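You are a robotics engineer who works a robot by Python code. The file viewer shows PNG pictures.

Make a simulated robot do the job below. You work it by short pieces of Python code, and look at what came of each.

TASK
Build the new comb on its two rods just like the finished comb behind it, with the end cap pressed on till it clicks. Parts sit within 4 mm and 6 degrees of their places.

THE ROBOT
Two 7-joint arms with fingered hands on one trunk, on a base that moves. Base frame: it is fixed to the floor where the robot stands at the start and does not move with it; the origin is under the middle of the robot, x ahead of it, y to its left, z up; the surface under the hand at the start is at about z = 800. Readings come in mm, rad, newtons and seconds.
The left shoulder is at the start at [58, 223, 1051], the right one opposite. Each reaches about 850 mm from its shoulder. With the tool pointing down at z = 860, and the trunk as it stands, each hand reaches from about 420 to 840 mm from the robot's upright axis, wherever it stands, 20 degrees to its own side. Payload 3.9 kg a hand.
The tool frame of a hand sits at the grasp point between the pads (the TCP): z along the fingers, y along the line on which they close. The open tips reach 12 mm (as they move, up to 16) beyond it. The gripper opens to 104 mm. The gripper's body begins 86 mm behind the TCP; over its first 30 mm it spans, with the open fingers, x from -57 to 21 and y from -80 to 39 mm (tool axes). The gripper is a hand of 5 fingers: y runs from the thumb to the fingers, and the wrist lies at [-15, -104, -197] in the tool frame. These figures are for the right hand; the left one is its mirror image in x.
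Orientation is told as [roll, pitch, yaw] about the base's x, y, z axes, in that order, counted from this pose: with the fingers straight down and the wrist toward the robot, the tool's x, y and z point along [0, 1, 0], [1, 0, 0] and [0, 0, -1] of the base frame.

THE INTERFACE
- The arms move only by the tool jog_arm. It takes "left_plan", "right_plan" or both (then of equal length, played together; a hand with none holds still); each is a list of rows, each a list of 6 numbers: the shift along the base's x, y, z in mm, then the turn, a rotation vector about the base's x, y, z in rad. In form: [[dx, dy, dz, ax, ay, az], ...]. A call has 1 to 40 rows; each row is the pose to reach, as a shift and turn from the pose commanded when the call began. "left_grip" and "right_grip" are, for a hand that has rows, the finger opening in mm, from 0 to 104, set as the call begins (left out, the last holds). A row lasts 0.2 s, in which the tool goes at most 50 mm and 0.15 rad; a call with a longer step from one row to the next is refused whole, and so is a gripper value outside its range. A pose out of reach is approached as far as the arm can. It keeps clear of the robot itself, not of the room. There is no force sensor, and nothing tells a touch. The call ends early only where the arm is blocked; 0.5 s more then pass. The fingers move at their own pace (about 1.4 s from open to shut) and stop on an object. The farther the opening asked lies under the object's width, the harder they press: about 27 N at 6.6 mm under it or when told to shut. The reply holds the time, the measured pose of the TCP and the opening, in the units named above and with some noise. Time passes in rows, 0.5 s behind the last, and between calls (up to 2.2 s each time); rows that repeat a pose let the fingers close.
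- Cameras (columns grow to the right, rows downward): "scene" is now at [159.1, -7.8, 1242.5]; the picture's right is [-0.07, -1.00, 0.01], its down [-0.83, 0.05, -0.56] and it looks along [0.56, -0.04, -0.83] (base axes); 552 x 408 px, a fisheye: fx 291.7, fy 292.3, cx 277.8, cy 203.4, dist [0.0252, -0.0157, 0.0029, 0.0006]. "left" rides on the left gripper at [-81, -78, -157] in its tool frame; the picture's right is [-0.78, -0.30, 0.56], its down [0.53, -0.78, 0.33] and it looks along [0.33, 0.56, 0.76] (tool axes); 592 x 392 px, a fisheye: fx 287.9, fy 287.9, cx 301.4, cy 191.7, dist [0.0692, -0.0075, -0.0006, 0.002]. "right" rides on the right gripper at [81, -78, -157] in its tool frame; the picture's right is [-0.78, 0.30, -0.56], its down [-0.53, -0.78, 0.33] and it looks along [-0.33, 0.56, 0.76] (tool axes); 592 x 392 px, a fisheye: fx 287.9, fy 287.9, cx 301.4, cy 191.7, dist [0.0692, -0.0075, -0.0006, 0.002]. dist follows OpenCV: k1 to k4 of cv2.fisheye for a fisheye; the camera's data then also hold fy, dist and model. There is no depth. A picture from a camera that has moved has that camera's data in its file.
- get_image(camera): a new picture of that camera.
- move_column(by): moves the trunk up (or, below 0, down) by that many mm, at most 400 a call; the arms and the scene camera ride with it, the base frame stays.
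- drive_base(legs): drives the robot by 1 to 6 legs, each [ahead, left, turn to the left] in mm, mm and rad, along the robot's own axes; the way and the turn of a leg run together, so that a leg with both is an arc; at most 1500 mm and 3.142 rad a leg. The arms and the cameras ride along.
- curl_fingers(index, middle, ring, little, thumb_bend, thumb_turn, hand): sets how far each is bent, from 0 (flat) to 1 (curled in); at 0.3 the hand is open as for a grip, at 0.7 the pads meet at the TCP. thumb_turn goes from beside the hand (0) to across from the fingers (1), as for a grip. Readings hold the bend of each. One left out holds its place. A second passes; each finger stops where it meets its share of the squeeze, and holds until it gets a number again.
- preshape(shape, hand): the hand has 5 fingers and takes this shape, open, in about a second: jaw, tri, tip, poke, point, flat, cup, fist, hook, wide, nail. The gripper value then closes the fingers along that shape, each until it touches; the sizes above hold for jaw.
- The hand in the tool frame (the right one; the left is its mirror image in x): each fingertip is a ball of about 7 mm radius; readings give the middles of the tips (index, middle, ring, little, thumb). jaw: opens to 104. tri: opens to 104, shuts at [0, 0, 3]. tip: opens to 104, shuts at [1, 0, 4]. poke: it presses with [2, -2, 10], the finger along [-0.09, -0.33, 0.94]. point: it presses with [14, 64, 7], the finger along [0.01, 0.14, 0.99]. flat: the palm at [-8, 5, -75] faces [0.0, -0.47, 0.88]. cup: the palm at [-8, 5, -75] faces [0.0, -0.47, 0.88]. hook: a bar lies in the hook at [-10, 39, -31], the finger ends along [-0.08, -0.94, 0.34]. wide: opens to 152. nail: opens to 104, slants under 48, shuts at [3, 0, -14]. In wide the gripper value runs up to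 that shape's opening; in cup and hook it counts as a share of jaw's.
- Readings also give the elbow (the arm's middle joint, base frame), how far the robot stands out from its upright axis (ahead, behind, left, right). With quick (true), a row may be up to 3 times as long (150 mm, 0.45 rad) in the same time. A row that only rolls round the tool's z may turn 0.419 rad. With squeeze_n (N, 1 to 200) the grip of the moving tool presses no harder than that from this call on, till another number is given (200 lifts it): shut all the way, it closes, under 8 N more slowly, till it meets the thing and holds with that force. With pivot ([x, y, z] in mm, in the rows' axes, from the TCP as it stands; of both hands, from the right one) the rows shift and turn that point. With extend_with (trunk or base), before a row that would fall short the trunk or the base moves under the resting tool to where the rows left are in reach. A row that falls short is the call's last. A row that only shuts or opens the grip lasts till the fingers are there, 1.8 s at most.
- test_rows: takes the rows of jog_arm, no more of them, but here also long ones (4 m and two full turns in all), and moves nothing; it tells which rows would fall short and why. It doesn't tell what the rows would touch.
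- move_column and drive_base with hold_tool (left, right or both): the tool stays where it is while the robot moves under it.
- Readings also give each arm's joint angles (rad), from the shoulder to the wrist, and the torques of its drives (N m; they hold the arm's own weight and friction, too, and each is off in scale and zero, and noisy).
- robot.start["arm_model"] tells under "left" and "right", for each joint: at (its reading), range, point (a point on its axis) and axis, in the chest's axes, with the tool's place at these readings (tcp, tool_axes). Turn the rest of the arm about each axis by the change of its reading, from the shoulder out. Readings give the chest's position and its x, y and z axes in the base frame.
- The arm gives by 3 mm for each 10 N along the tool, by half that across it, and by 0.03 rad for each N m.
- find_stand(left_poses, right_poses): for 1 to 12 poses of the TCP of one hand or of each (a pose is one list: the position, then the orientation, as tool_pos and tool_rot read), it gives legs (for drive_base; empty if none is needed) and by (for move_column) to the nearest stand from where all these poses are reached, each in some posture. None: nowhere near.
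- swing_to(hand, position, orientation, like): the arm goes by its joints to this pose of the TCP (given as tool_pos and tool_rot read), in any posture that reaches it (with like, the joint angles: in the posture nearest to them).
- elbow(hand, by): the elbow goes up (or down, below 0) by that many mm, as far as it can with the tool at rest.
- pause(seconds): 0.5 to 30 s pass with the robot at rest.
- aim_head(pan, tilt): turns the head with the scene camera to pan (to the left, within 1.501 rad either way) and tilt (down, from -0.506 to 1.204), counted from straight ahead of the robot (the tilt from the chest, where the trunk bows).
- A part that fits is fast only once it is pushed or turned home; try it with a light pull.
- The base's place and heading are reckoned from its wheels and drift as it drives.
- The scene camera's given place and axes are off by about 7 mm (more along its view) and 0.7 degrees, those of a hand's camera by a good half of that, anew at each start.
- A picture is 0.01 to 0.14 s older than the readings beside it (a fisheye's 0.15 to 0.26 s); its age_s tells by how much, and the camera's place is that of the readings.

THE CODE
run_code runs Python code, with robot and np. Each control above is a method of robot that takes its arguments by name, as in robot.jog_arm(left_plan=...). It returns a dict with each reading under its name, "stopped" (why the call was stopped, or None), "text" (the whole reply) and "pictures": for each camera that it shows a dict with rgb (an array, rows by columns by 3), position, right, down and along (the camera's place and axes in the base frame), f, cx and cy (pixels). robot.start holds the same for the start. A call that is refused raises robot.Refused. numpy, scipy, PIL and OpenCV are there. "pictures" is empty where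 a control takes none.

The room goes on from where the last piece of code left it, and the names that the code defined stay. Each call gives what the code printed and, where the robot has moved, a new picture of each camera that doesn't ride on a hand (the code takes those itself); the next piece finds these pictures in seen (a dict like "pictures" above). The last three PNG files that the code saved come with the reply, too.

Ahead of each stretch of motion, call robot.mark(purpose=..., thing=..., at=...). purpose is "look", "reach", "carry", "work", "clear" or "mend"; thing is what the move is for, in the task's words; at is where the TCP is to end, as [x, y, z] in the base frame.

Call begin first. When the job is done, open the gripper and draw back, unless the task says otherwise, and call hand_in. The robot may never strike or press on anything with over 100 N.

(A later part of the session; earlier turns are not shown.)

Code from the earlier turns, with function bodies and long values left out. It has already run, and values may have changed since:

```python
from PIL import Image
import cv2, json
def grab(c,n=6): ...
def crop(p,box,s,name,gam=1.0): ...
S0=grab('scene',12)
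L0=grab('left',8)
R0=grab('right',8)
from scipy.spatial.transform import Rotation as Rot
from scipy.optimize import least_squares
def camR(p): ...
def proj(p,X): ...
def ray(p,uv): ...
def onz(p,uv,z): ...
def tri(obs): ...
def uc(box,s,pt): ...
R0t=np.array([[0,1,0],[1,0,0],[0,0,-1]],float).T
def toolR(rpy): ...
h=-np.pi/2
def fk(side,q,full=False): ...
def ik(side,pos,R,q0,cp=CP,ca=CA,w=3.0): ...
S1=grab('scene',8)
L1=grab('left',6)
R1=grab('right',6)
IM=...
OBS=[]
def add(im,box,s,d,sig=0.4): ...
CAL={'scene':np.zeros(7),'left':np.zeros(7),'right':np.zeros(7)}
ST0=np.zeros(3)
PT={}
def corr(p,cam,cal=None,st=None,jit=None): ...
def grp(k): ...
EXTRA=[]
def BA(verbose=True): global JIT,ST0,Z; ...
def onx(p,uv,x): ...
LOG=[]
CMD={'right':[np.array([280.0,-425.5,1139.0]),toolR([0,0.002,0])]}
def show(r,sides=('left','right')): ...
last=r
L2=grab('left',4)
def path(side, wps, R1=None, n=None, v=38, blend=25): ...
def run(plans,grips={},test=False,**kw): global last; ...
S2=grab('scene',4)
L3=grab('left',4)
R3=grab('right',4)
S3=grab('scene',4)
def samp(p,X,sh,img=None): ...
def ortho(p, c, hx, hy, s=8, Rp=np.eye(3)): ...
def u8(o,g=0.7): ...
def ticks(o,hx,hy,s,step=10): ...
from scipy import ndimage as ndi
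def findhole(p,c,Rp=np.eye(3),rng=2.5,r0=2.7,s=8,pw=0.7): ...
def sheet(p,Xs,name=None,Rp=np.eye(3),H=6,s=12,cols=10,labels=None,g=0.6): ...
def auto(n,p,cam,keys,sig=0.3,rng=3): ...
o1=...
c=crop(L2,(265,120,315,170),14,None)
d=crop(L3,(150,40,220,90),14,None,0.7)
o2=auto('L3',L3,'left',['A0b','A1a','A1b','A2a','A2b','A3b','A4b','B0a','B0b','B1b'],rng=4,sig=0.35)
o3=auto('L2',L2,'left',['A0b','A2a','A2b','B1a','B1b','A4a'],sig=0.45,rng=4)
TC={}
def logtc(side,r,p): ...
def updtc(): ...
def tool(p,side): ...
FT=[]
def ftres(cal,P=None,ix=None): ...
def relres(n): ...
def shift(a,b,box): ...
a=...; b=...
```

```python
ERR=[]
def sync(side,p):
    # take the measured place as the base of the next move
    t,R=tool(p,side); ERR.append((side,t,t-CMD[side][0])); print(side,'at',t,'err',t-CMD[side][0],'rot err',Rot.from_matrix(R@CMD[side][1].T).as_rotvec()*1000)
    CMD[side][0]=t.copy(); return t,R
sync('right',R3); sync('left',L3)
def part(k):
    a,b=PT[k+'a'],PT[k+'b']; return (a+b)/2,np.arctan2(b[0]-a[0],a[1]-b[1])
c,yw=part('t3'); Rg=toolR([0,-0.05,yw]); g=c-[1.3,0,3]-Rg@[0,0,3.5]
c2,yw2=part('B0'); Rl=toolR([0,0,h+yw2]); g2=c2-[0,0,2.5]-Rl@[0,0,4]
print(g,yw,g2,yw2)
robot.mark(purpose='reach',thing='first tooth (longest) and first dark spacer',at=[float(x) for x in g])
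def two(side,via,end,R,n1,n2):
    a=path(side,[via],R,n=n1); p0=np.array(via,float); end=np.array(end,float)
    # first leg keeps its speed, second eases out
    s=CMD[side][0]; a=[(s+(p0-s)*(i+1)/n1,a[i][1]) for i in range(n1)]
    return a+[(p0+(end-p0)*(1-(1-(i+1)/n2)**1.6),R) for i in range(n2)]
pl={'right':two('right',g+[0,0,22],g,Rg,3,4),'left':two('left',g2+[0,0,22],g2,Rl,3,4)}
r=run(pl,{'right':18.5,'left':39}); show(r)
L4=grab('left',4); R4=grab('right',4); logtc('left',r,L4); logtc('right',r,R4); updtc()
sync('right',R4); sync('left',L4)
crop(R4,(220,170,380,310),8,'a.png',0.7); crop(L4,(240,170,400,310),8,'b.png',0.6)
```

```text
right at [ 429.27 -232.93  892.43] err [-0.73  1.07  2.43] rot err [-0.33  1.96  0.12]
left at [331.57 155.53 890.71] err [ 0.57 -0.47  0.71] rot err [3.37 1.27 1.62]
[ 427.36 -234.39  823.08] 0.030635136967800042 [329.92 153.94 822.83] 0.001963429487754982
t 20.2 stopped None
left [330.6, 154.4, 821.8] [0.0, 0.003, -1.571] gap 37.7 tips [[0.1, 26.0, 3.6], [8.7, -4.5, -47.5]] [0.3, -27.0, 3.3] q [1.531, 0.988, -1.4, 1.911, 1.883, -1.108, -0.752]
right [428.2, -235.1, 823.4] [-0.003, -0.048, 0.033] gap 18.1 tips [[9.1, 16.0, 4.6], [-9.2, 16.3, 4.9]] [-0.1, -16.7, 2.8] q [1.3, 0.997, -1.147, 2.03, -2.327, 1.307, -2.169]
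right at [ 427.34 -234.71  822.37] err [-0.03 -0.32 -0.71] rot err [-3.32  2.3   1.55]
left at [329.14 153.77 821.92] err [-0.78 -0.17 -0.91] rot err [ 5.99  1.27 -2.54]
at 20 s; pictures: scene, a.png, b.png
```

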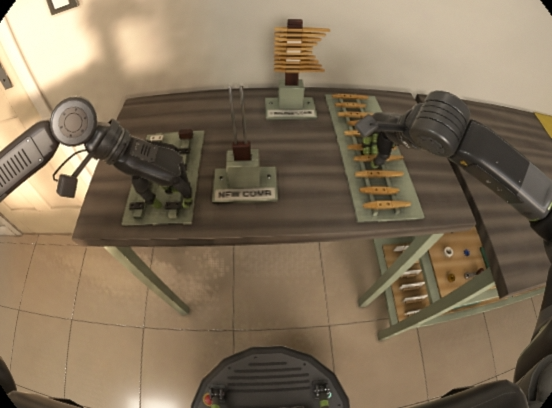

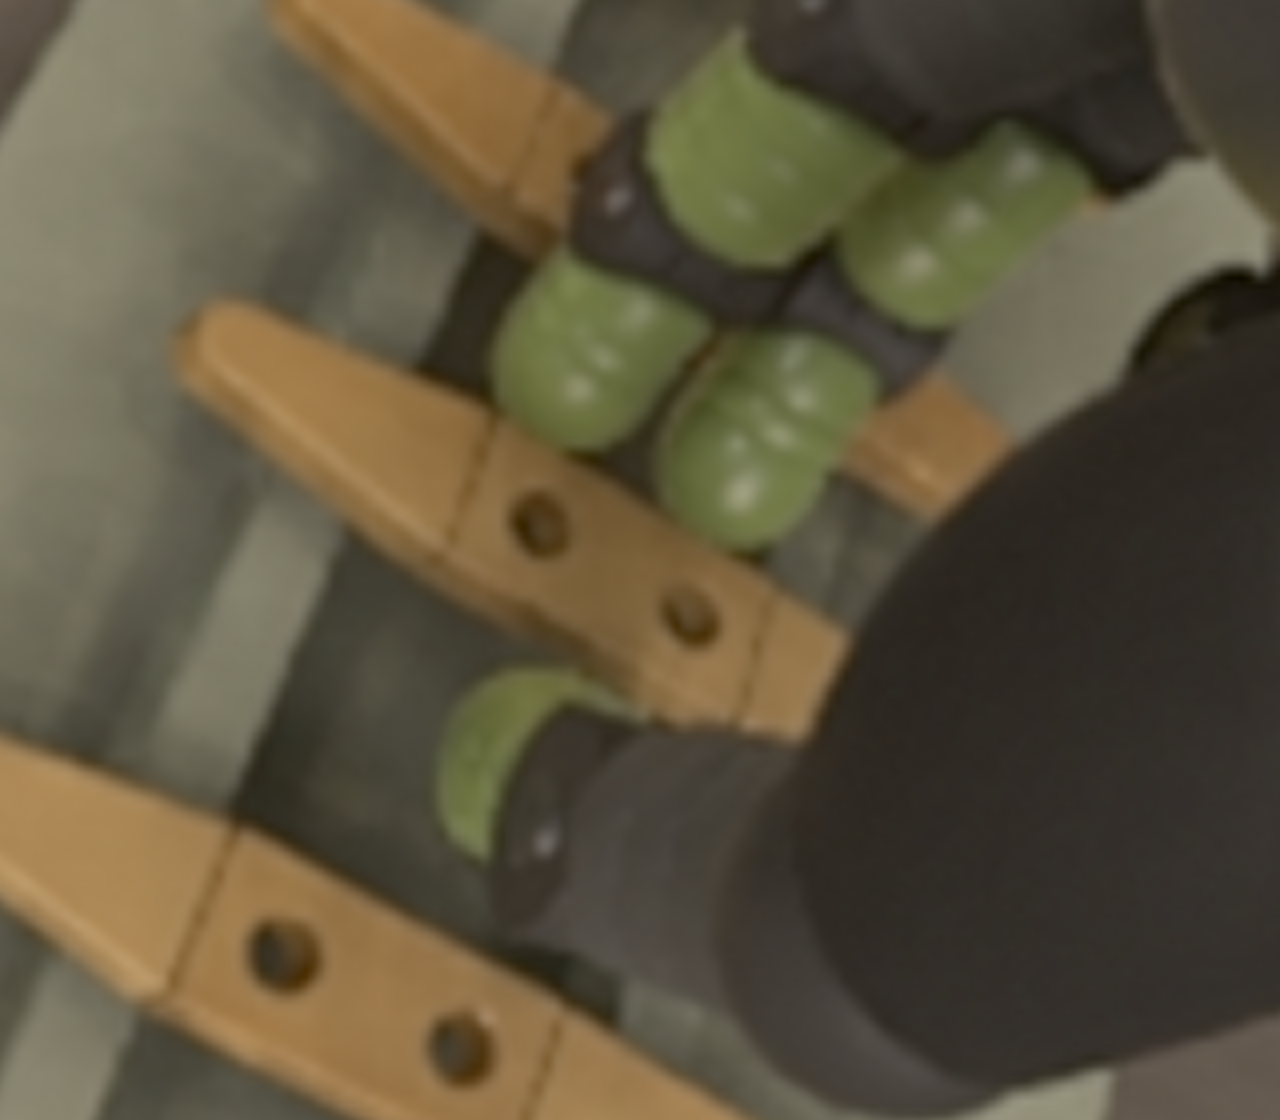

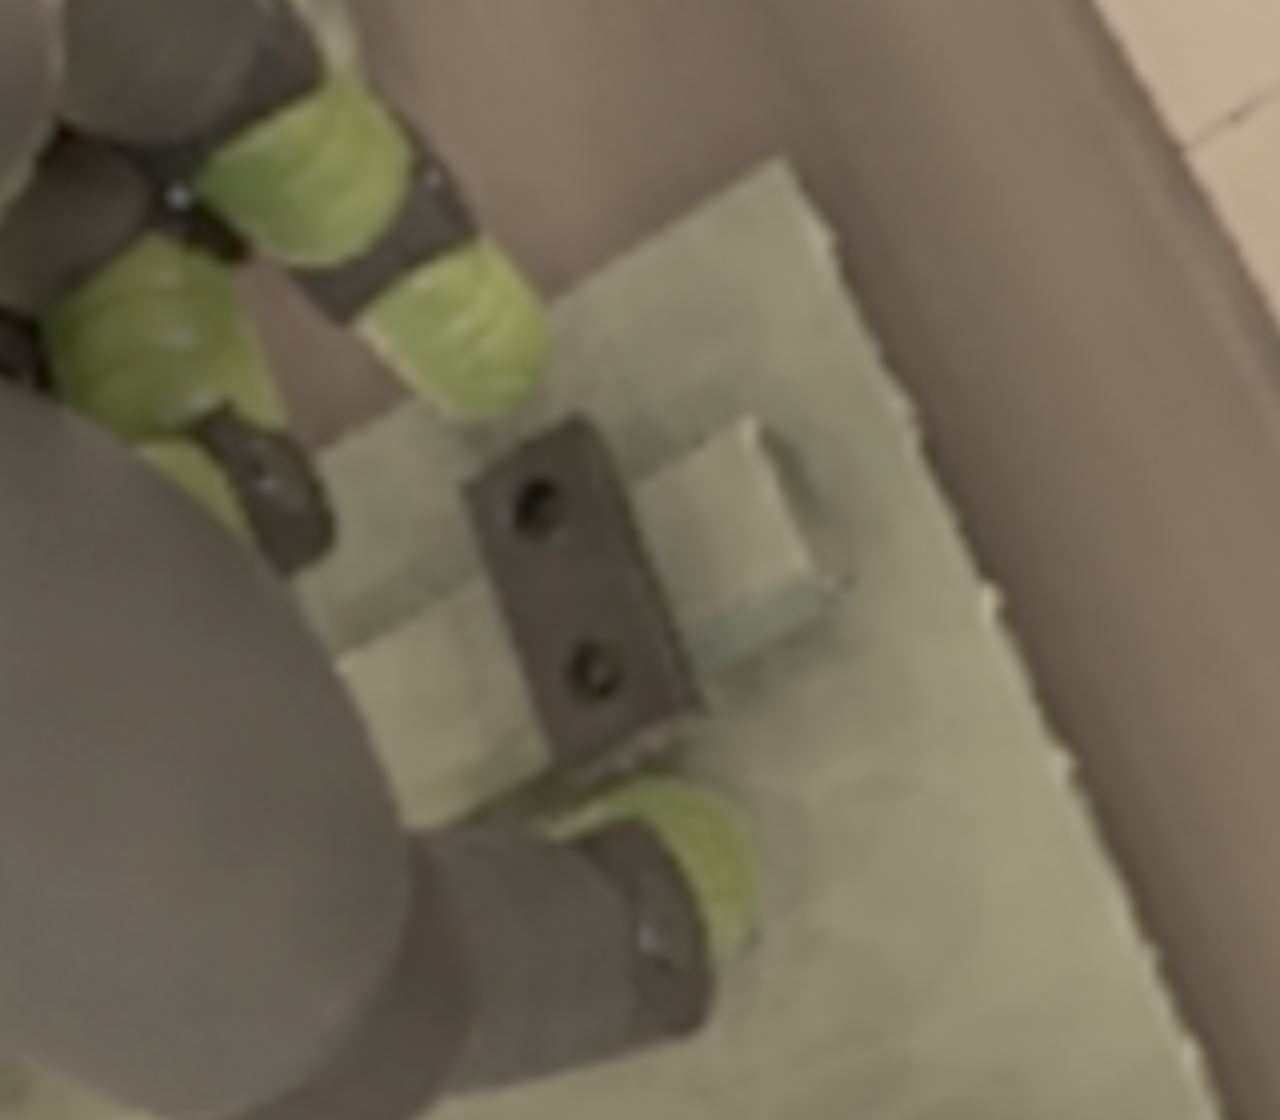

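```python
q=corr(R4,'right')
for k in ['t1a','t2a','t2b','t3a','t3b','t5a','t7a','t7b','t8a']:
    X,sc=findhole(q,PT[k],rng=4); print(k,X-PT[k],round(sc,2))
q=corr(L4,'left')
for k in ['B0a','B0b','A0a','A0b','A1b','A2b']:
    X,sc=findhole(q,PT[k],rng=4); print(k,X-PT[k],round(sc,2))
def mark_img(p,cam,pts,box,s,name,g=0.7,rad=None):
    o=crop(p,box,s,None,g).copy(); q=corr(p,cam) if 'R' not in p else p
    for uv in proj(q,pts):
        x,y=(uv-box[:2]+.5)*s-.5; cv2.drawMarker(o,(int(round(x)),int(round(y))),(0,255,255),cv2.MARKER_CROSS,9,1)
    if name: Image.fromarray(o).save(name)
    return o
def tips(r,p,side):
    t,R=tool(p,side); return t+np.array(r[side+'_fingertips'])@R.T
print(tips(last,R4,'right'),tips(last,L4,'left'))
mark_img(R4,'right',list(PT.values())+list(tips(last,R4,'right')),(0,0,592,392),2.6,'a.png')
mark_img(L4,'left',list(PT.values())+list(tips(last,L4,'left')),(0,0,592,392),2.6,'b.png');
```

```text
t1a [0.04 1.29 0.  ] 0.84
t2a [-1.11  1.16  0.  ] 0.76
t2b [-1.27  1.81  0.  ] 0.71
t3a [-2.38  1.38  0.  ] 0.6
t3b [-2.52  2.12  0.  ] 0.53
t5a [-3.98  1.    0.  ] 0.51
t7a [-1.69  0.44  0.  ] 0.24
t7b [-1.84  1.34  0.  ] 0.23
t8a [-2.29  3.95  0.  ] 0.21
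B0a [-2.61  1.55  0.  ] 0.37
B0b [-2.71  1.63  0.  ] 0.44
A0a [-3.65 -0.24  0.  ] 0.37
A0b [-2.67  0.04  0.  ] 0.54
A1b [-3.43  0.31  0.  ] 0.58
A2b [-3.97 -0.18  0.  ] 0.7
[[ 443.24 -225.11  818.51]
 [ 444.14 -243.39  818.28]
 [ 418.5  -259.83  877.66]
 [ 417.54 -270.14  883.93]
 [ 410.8  -235.35  818.78]] [[329.22 127.79 818.16]
 [337.91 157.98 869.43]
 [354.52 160.13 876.22]
 [365.03 161.98 883.32]
 [329.45 180.79 818.78]]
at 20 s; pictures: a.png, b.png
```

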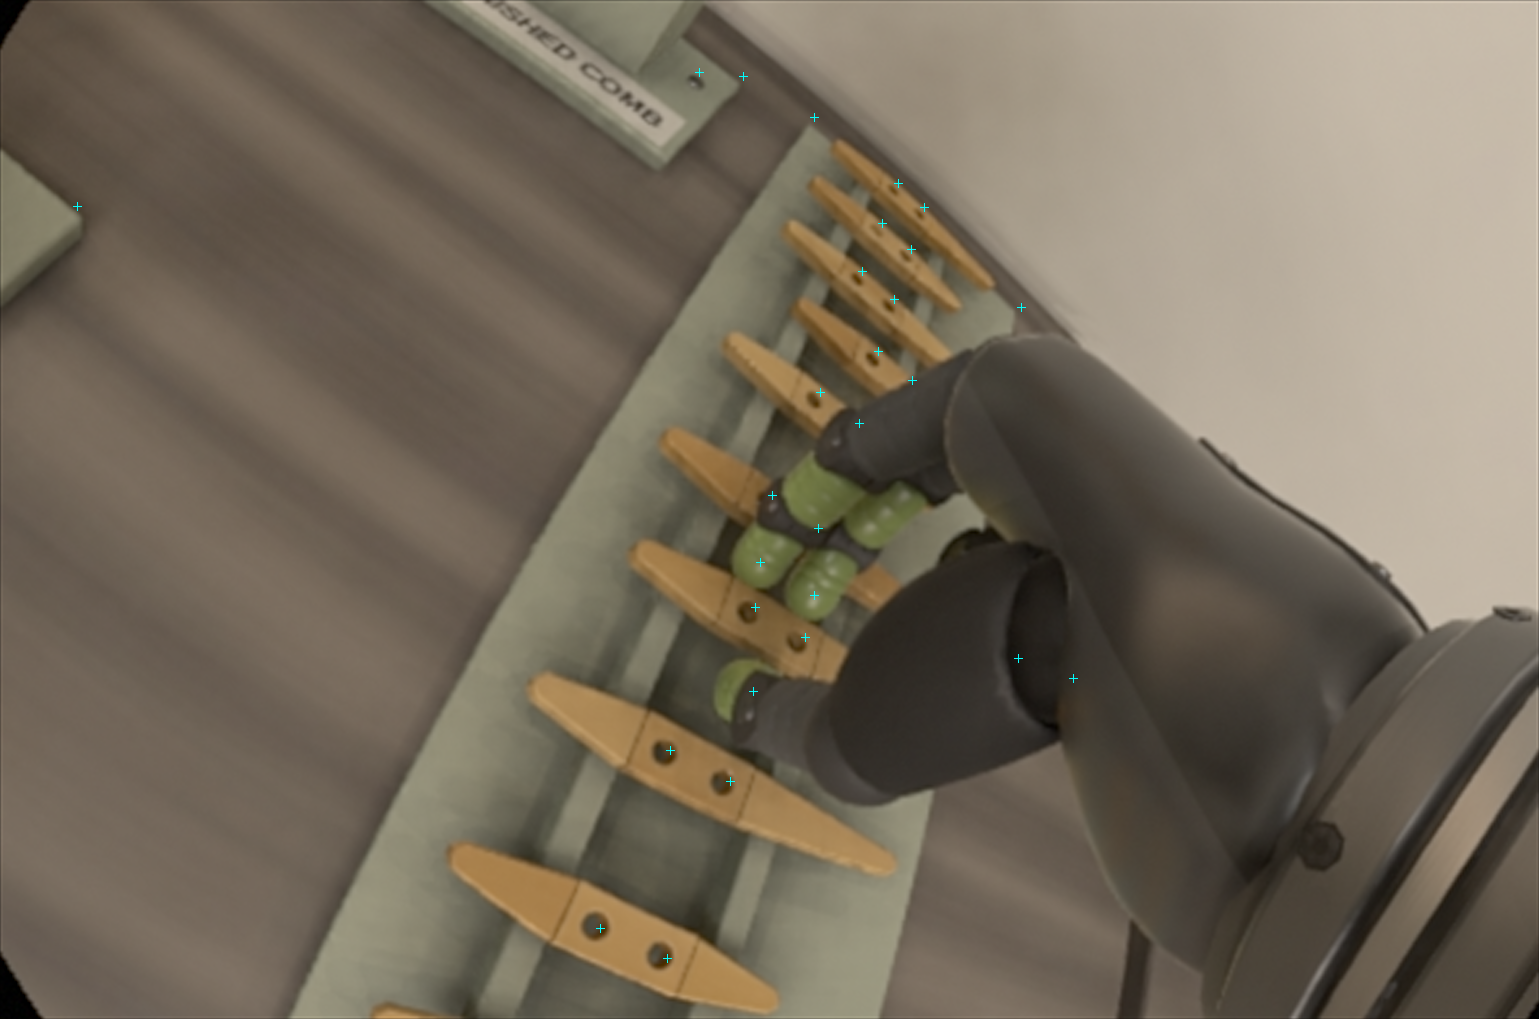

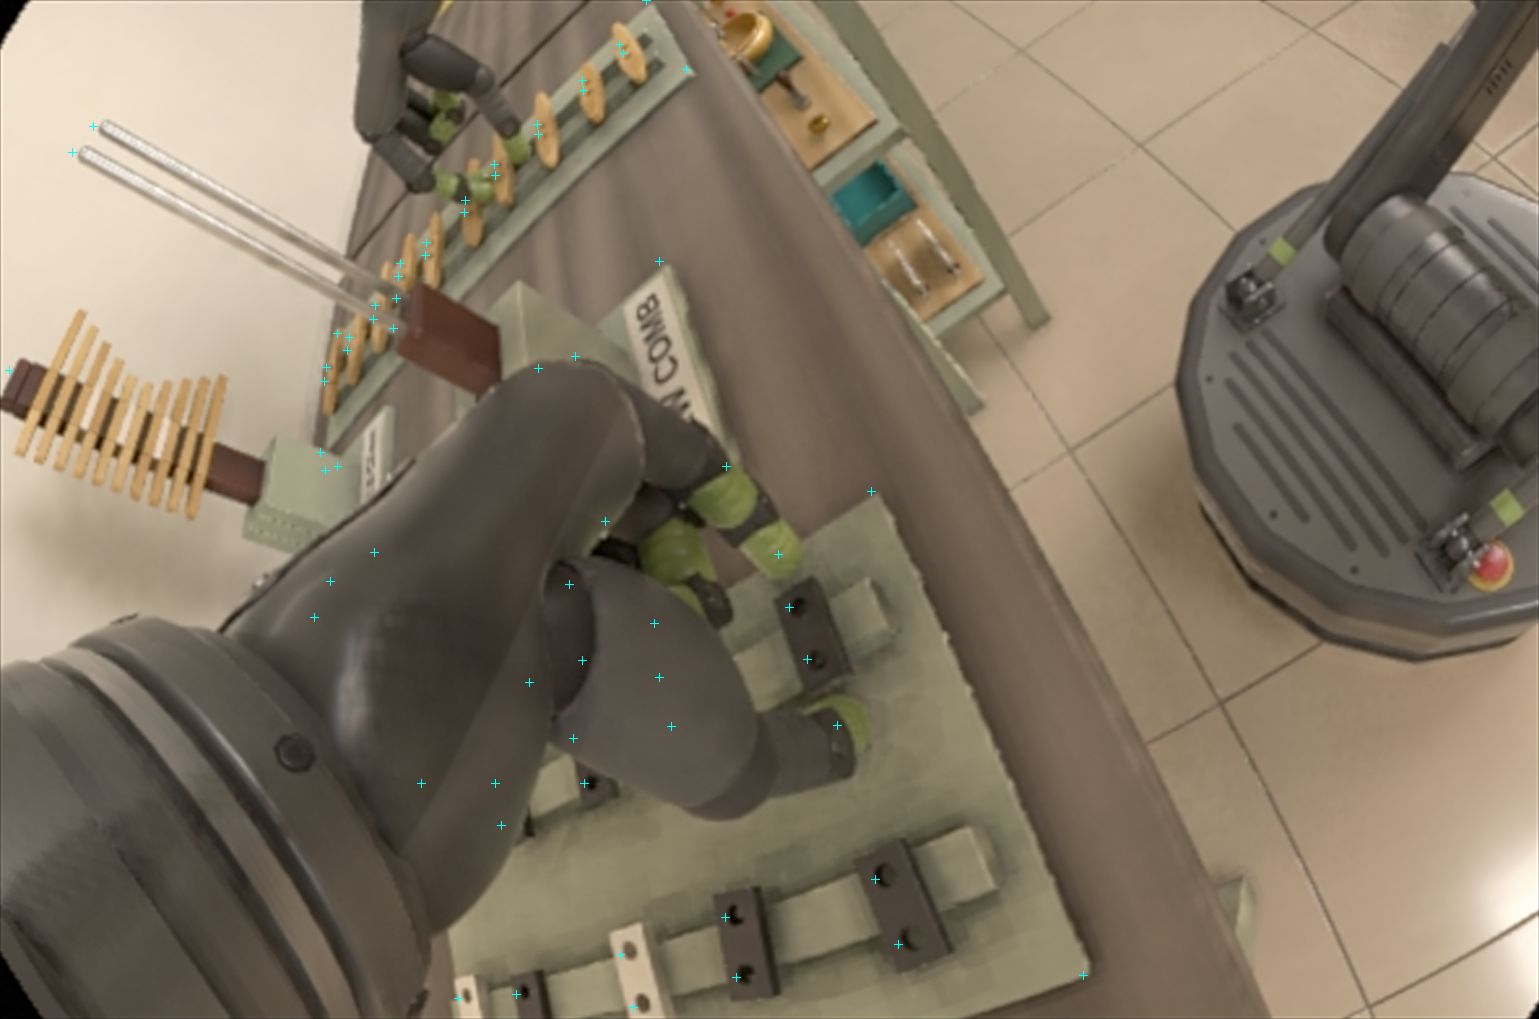

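```python
L5=grab('left',4); R5=grab('right',4); S5=grab('scene',4)
for a,b in[(L4,L5),(R4,R5)]: print(a['position'],b['position'],a['age_s'],b['age_s'],Rot.from_matrix(camR(b)@camR(a).T).as_rotvec()*1000,np.abs(a['rgb']-b['rgb']).mean())
print(tool(L5,'left')[0],tool(R5,'right')[0])
q=corr(R5,'right')
for k in ['t1a','t2a','t2b','t3a','t3b','t5a','t7a','t7b','t8a']:
    X,sc=findhole(q,PT[k],rng=4); print(k,X-PT[k],round(sc,2))
q=corr(L5,'left')
for k in ['B0a','B0b','A0a','A0b','A1b','A2b']:
    X,sc=findhole(q,PT[k],rng=4); print(k,X-PT[k],round(sc,2))
mark_img(R5,'right',list(PT.values())+list(tips(last,R5,'right')),(0,0,592,392),2.6,'a.png')
mark_img(L5,'left',list(PT.values())+list(tips(last,L5,'left')),(0,0,592,392),2.6,'b.png');
```

```text
[247.6 231.9 980. ] [247.6 231.9 980. ] 0.224 0.224 [0. 0. 0.] 1.5803162058742415
[ 339.  -155.3  975.1] [ 339.  -155.3  975.1] 0.213 0.213 [0. 0. 0.] 0.5237219043022614
[329.14 153.77 821.92] [ 427.34 -234.71  822.37]
t1a [0.03 1.28 0.  ] 0.84
t2a [-1.11  1.15  0.  ] 0.76
t2b [-1.27  1.81  0.  ] 0.71
t3a [-2.39  1.38  0.  ] 0.6
t3b [-2.53  2.12  0.  ] 0.54
t5a [-3.98  1.    0.  ] 0.5
t7a [-1.73  0.43  0.  ] 0.24
t7b [-1.95  1.09  0.  ] 0.23
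t8a [-2.28  3.95  0.  ] 0.21
B0a [-2.59  1.55  0.  ] 0.37
B0b [-2.71  1.63  0.  ] 0.44
A0a [-3.65 -0.24  0.  ] 0.37
A0b [-2.69  0.04  0.  ] 0.54
A1b [-3.45  0.32  0.  ] 0.57
A2b [-3.97 -0.17  0.  ] 0.7
at 20 s; pictures: a.png, b.png
```

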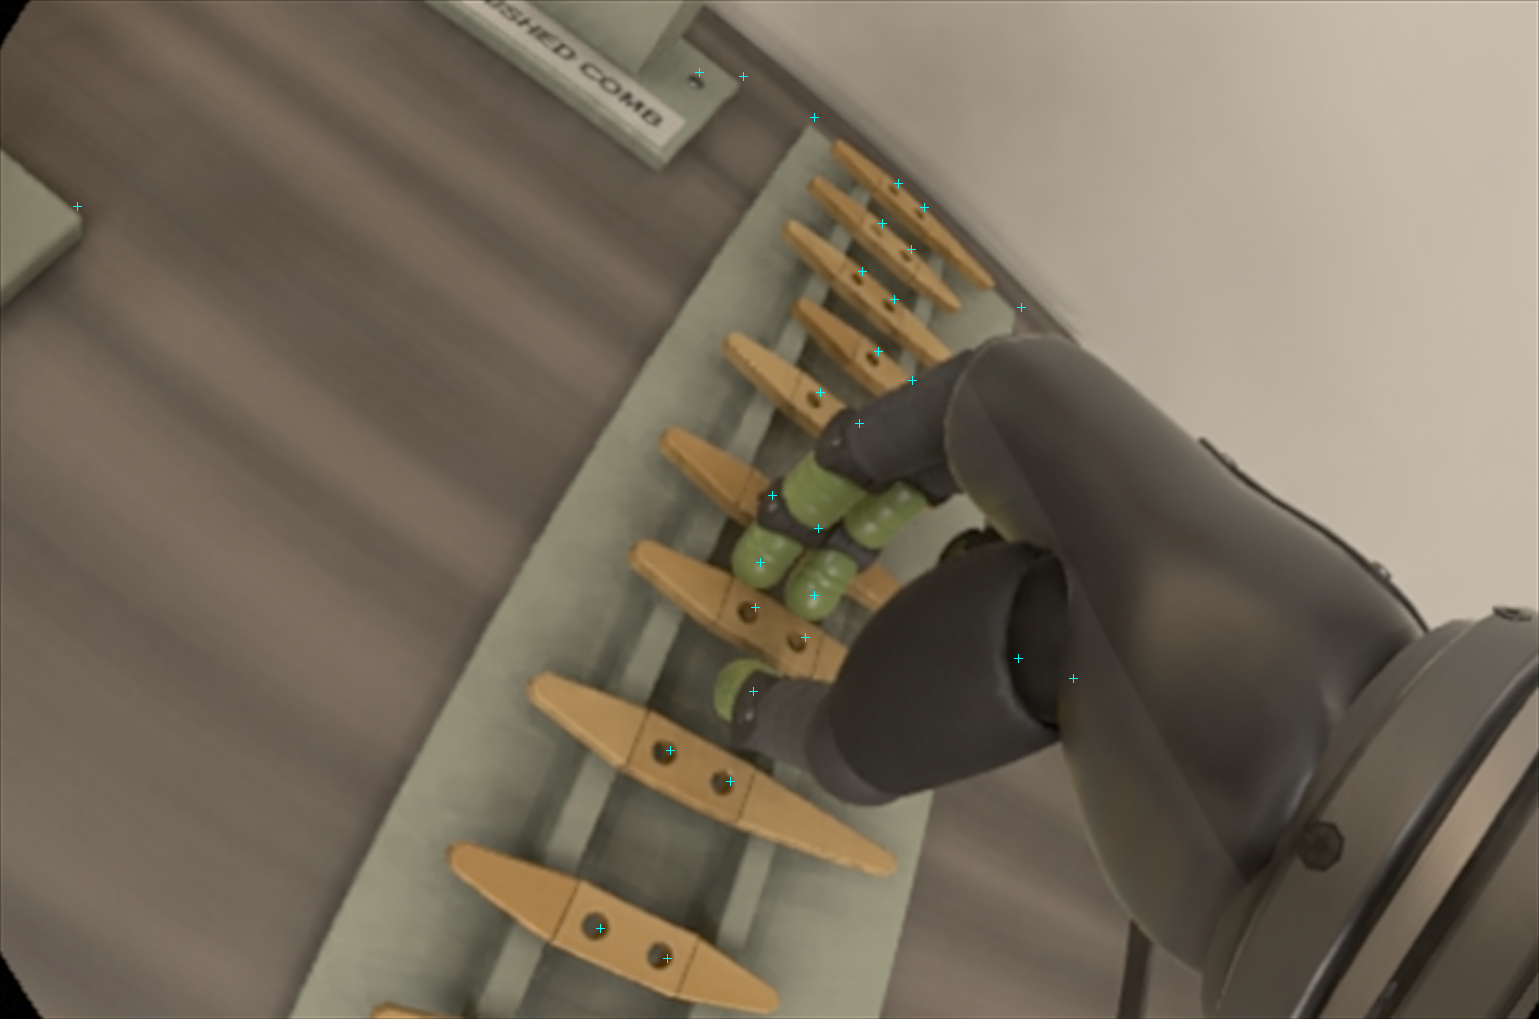

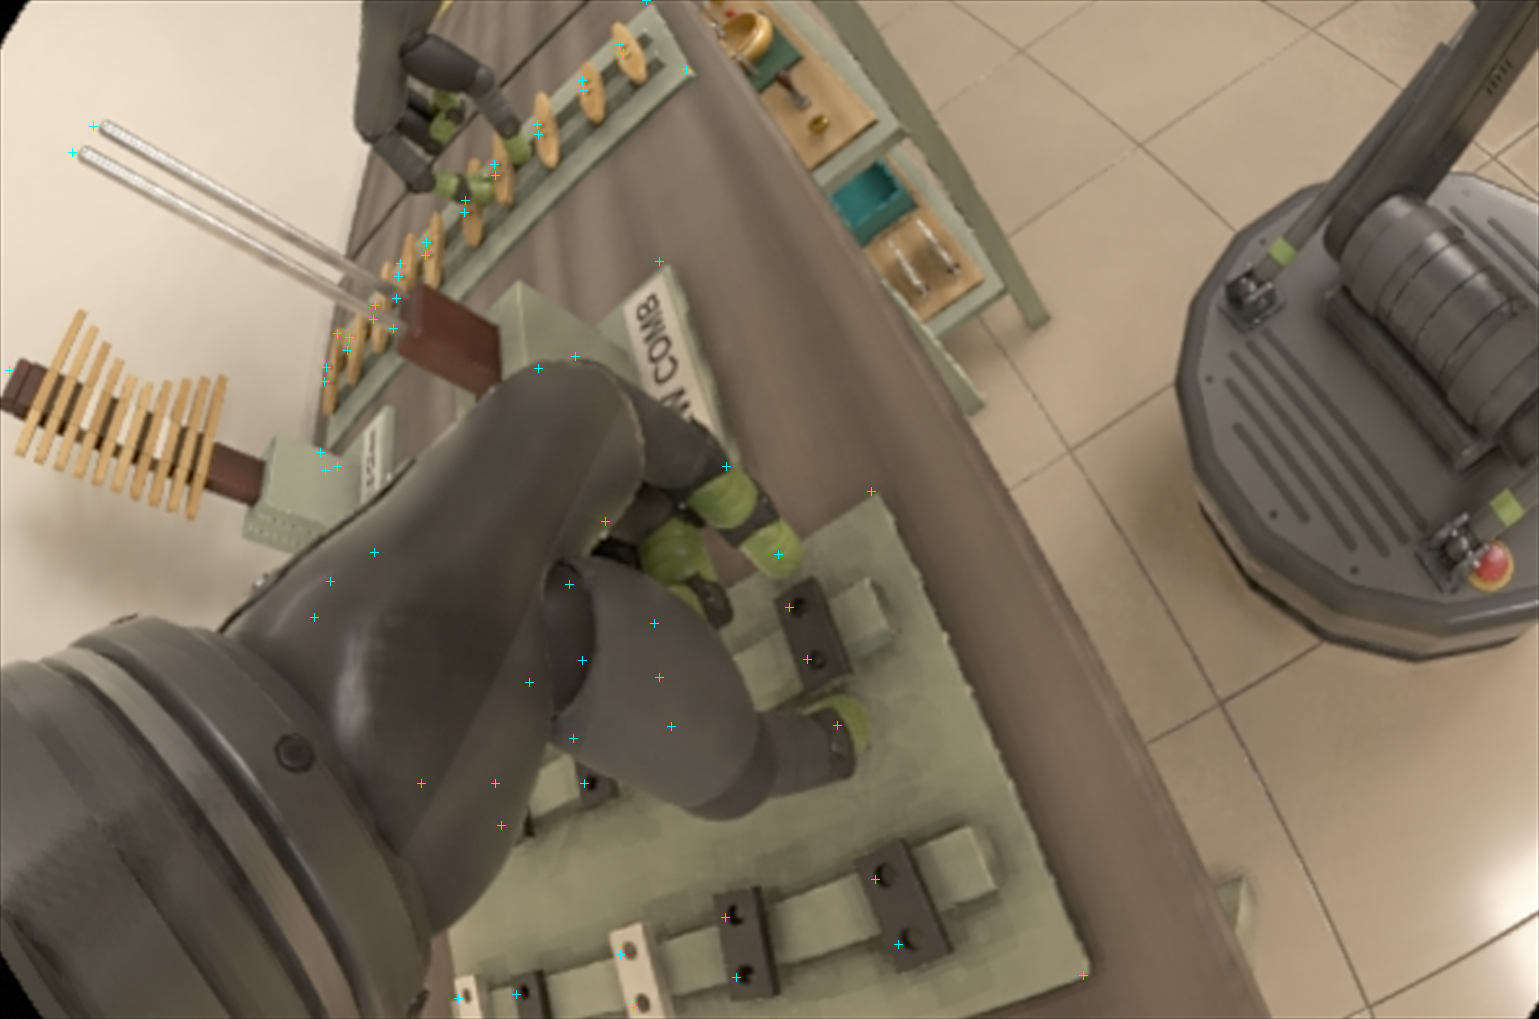

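```python
r=robot.pause(seconds=0.5); show(r); last=r
L5=grab('left',4); R5=grab('right',4); S5=grab('scene',4)
for a,b in[(L4,L5),(R4,R5)]: print(a['position'],b['position'],a['age_s'],b['age_s'],Rot.from_matrix(camR(b)@camR(a).T).as_rotvec()*1000,np.abs(a['rgb']-b['rgb']).mean())
print(tool(L5,'left')[0],tool(R5,'right')[0])
q=corr(R5,'right')
for k in ['t1a','t2a','t2b','t3a','t3b','t5a','t7a','t7b','t8a']:
    X,sc=findhole(q,PT[k],rng=4); print(k,X-PT[k],round(sc,2))
q=corr(L5,'left')
for k in ['B0a','B0b','A0a','A0b','A1b','A2b']:
    X,sc=findhole(q,PT[k],rng=4); print(k,X-PT[k],round(sc,2))
mark_img(R5,'right',list(PT.values())+list(tips(last,R5,'right')),(0,0,592,392),2.6,'a.png')
mark_img(L5,'left',list(PT.values())+list(tips(last,L5,'left')),(0,0,592,392),2.6,'b.png');
```

```text
t 20.7 stopped None
left [330.6, 154.4, 822.0] [0.0, 0.002, -1.571] gap 37.7 tips [[0.1, 26.0, 3.6], [8.7, -4.5, -47.5]] [0.3, -27.0, 3.3] q [1.531, 0.988, -1.4, 1.911, 1.883, -1.108, -0.752]
right [428.1, -235.0, 823.4] [-0.003, -0.048, 0.033] gap 18.1 tips [[9.1, 16.0, 4.6], [-9.2, 16.3, 4.9]] [-0.1, -16.7, 2.8] q [1.3, 0.997, -1.147, 2.032, -2.327, 1.307, -2.169]
[247.6 231.9 980. ] [247.6 231.9 980.1] 0.224 0.202 [-0.22 -0.36  0.18] 3.0796572640880675
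[ 339.  -155.3  975.1] [ 338.9 -155.3  975.2] 0.213 0.192 [0.17 0.16 0.35] 2.244481407427836
[329.21 153.75 822.06] [ 427.24 -234.65  822.44]
t1a [0.23 0.43 0.  ] 0.83
t2a [-0.45  0.4   0.  ] 0.77
t2b [-0.43  0.75  0.  ] 0.72
t3a [-1.49  0.48  0.  ] 0.63
t3b [-1.44  1.11  0.  ] 0.6
t5a [-2.38  0.26  0.  ] 0.58
t7a [-3.48  0.15  0.  ] 0.48
t7b [-3.58  0.69  0.  ] 0.39
t8a [-3.73  0.42  0.  ] 0.35
B0a [-1.01  0.11  0.  ] 0.32
B0b [-1.47  0.71  0.  ] 0.37
A0a [-2.07 -0.27  0.  ] 0.41
A0b [-1.02 -0.09  0.  ] 0.73
A1b [-1.39  0.01  0.  ] 0.52
A2b [-1.62 -0.24  0.  ] 0.69
at 21 s; pictures: scene, a.png, b.png
```

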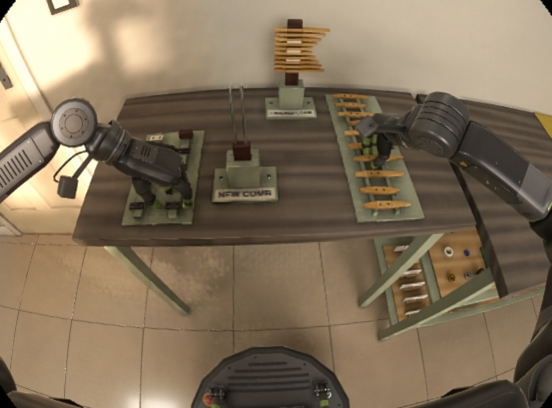

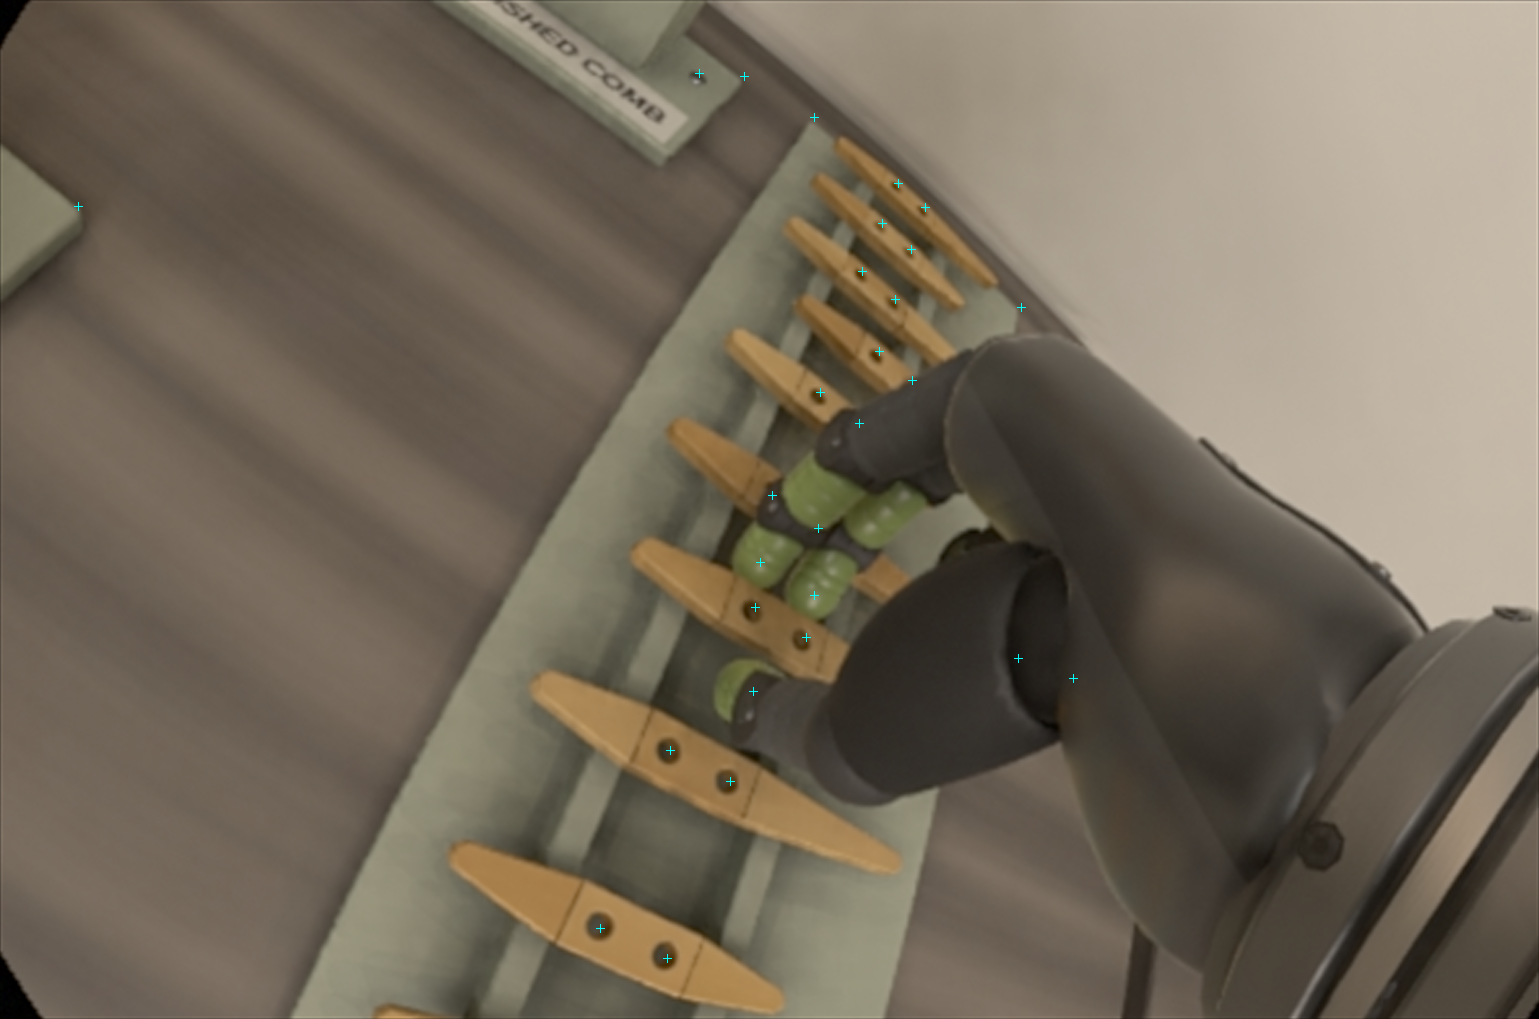

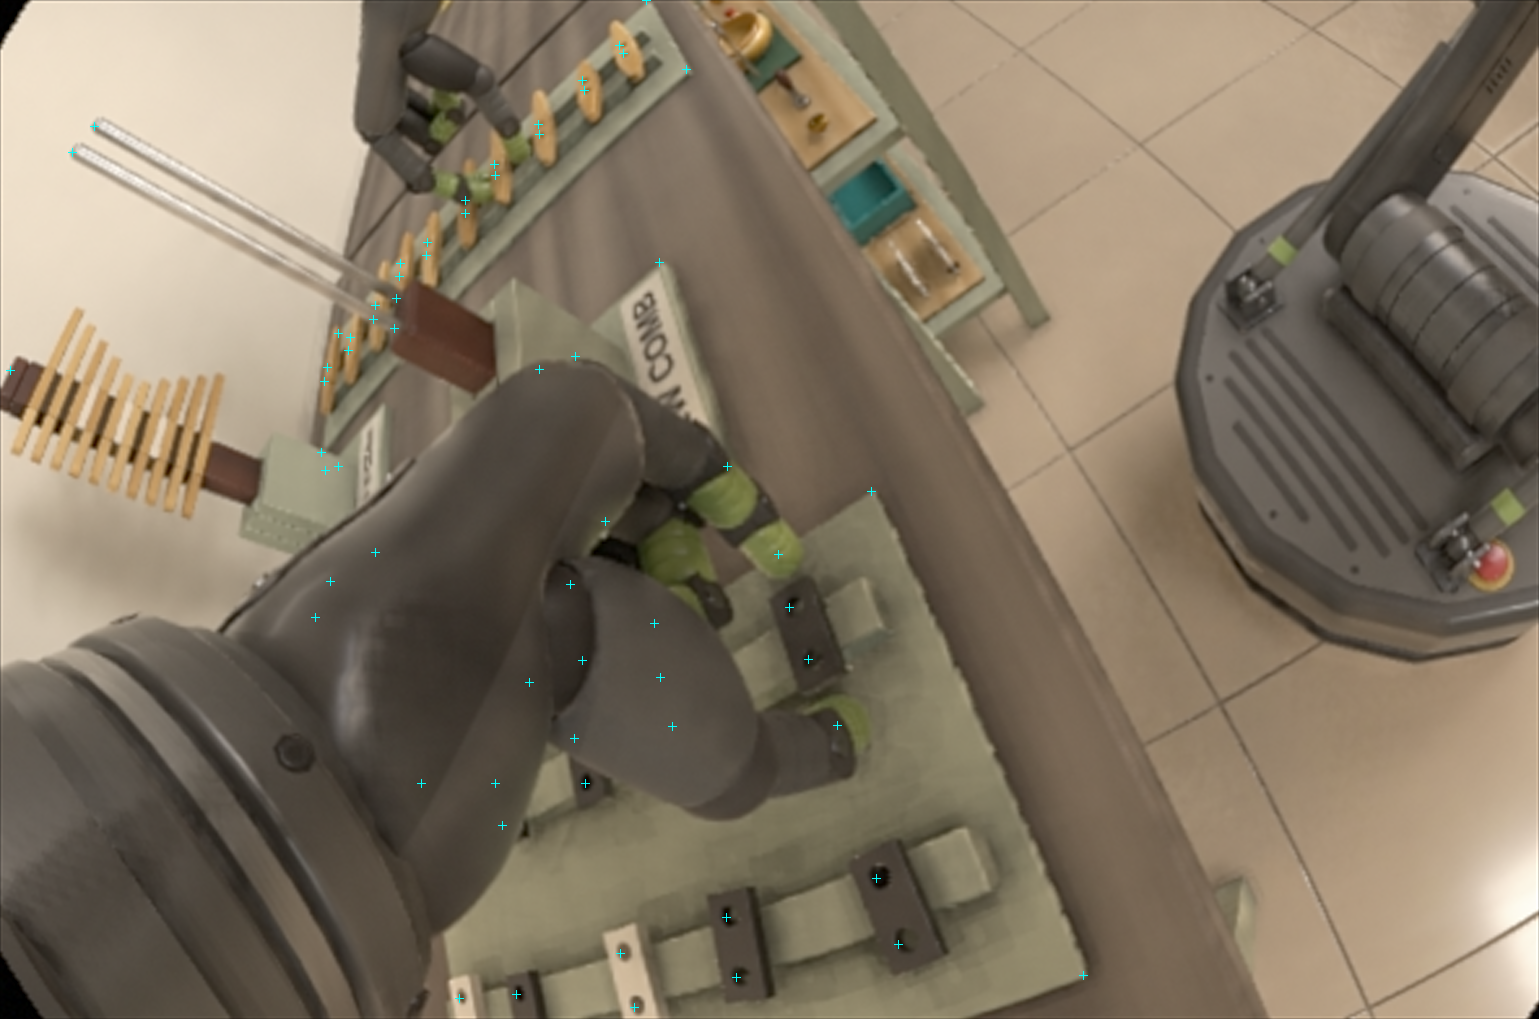

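```python
JS={}
def BA(verbose=True):
    global ST0,Z,JIT
    names=sorted({o[1] for o in OBS}); groups=sorted({grp(k) for k in names}); imn=list(IM)
    x0=np.r_[CAL['scene'],CAL['left'],CAL['right'],ST0,[np.median([PT[k][2] for k in names if grp(k)==g]) for g in groups],np.concatenate([PT[k][:2] for k in names]),np.zeros(6*len(imn))]
    ng=len(groups); gi=np.array([groups.index(grp(k)) for k in names]); ix={k:i for i,k in enumerate(names)}
    per={n:([ix[o[1]] for o in OBS if o[0]==n],np.array([o[2] for o in OBS if o[0]==n]),np.array([o[3] for o in OBS if o[0]==n])) for n in imn}
    pairs=np.array([(ix[k],ix[k[:-1]+'b']) for k in names if k[-1]=='a' and k[:-1]+'b' in ix]+[(ix['rodA'],ix['rodB'])])
    js=np.array([JS.get(n,[.4,.4,.4,1.5,1.5,1.5] if IM[n][1]!='scene' else [.3,.3,.3,1,1,1]) for n in imn])
    def un(x):
        cal={'scene':x[:7],'left':x[7:14],'right':x[14:21]}; z=x[24:24+ng]
        P=np.c_[x[24+ng:24+ng+2*len(names)].reshape(-1,2),z[gi]]
        return cal,x[21:24],z,P,x[24+ng+2*len(names):].reshape(-1,6)
    def f(x,det=False):
        cal,st,z,P,J=un(x); res=[];D={}
        for i,n in enumerate(imn):
            p,cam,s=IM[n]; ii,uv,sg=per[n]
            if not len(ii): continue
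            e=proj(corr(p,cam,cal[cam],st if s==0 else None,J[i]),P[ii])-uv; D[n]=e
            res.append((e/sg[:,None]).ravel())
        if det: return D
        res+= [cal['scene']/[4,4,6,7,7,7,3],cal['left']/[2.5,2.5,3.5,4,4,4,3],cal['right']/[2.5,2.5,3.5,4,4,4,3],st/[3,3,4],(J/js).ravel()]
        res.append((np.linalg.norm(P[pairs[:,0]]-P[pairs[:,1]],axis=1)-16)/0.2)
        res.append((P[ix['rodA'],:2]-P[ix['rbA'],:2])/0.4); res.append((P[ix['rodB'],:2]-P[ix['rbB'],:2])/0.4)
        for fn in EXTRA: res.append(fn(cal,P,ix))
        return np.concatenate(res)
    s=least_squares(f,x0,loss='soft_l1',f_scale=1.5,max_nfev=20)
    cal,st,z,P,J=un(s.x)
    for k in cal: CAL[k]=cal[k].copy()
    ST0=st.copy(); Z=dict(zip(groups,z)); JIT=dict(zip(imn,J))
    for k in names: PT[k]=P[ix[k]].copy()
    if verbose:
        sd=np.sqrt(np.diag(np.linalg.pinv(s.jac.T@s.jac)))
        for i,k in enumerate(['scene','left','right']): print(k,CAL[k],'sd',sd[7*i:7*i+7])
        print('st',ST0,{g:(float(round(v,1)),float(round(sd[24+i],1))) for i,(g,v) in enumerate(Z.items())})
        for n,e in f(s.x,True).items():
            m=np.linalg.norm(e,axis=1); print(n,'rms',np.sqrt((m**2).mean()).round(2),'worst',names[per[n][0][m.argmax()]],m.max().round(2),'jit',JIT[n])
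JS['L3']=JS['R3']=[1,1,3,2,2,2]
o1=auto('R5',R5,'right',['t1a','t1b','t2a','t2b','t3a','t3b','t5a','t6a','t7a','t7b'],rng=5)
o2=auto('L5',L5,'left',['B0a','B0b','A0b','A1a','A1b','A2a','A2b','A4b'],rng=4,sig=0.35)
Image.fromarray(np.vstack([o1,o2])).save('a.png')
a=crop(L5,(15,30,65,80),14,None); b=crop(L5,(125,90,195,160),10,None,0.7)
Image.fromarray(np.hstack([a,b])).save('b.png')
BA()
```

```text
scene [  3.99   5.85  -2.95  -5.     2.83 -12.97  -1.34] sd [1.37 1.13 1.88 2.03 2.29 1.81 2.83]
left [-2.22  0.36 -4.18 -1.81 -2.15  0.07  0.39] sd [0.58 0.55 1.23 1.56 1.63 1.56 2.06]
right [ 0.61  1.41  5.21 -8.46  3.56  3.93  0.23] sd [0.57 0.57 1.33 2.24 1.88 1.69 2.27]
st [-2.23 -0.95 -0.3 ] {'cap': (1026.1, 1.3), 'plate': (809.3, 1.2), 'rb': (904.1, 1.3), 'rod': (1014.9, 0.9), 'screw': (810.0, 1.1), 'spacer': (820.0, 1.0), 'tooth': (821.5, 1.0), 'tray': (805.2, 1.1)}
S0 rms 0.43 worst A1a 1.07 jit [ 0.09  0.03  0.03  0.26 -0.64  0.17]
L0 rms 0.29 worst A3a 0.68 jit [-0.2  -0.14  0.07 -0.66  1.11  0.78]
R0 rms 0.18 worst kTFR 0.43 jit [ 0.    0.07  0.05  0.58  0.18 -0.55]
S1 rms 0.35 worst kTFR 0.78 jit [-0.11 -0.05 -0.04 -0.4   0.78 -0.06]
L1 rms 0.28 worst B2b 0.64 jit [ 0.3   0.14 -0.23  0.23 -0.38  0.4 ]
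R1 rms 0.2 worst nfSR 0.39 jit [-0.05 -0.08 -0.02 -0.82  0.42  0.08]
R3 rms 0.28 worst nfFR 0.96 jit [ 0.1  -0.32 -2.94 -0.18 -1.11 -0.37]
L3 rms 0.18 worst nNR 0.38 jit [-0.39  0.48 -0.39 -0.12  0.68 -1.42]
L2 rms 0.28 worst rodA 0.47 jit [ 0.03 -0.18  0.09 -0.9  -0.71 -0.42]
R5 rms 0.11 worst t3b 0.21 jit [ 0.    0.04 -0.02  0.02  0.2  -0.16]
L5 rms 0.16 worst B0b 0.33 jit [ 0.02  0.15  0.12  0.16 -0.34  0.8 ]
at 21 s; pictures: a.png, b.png
```

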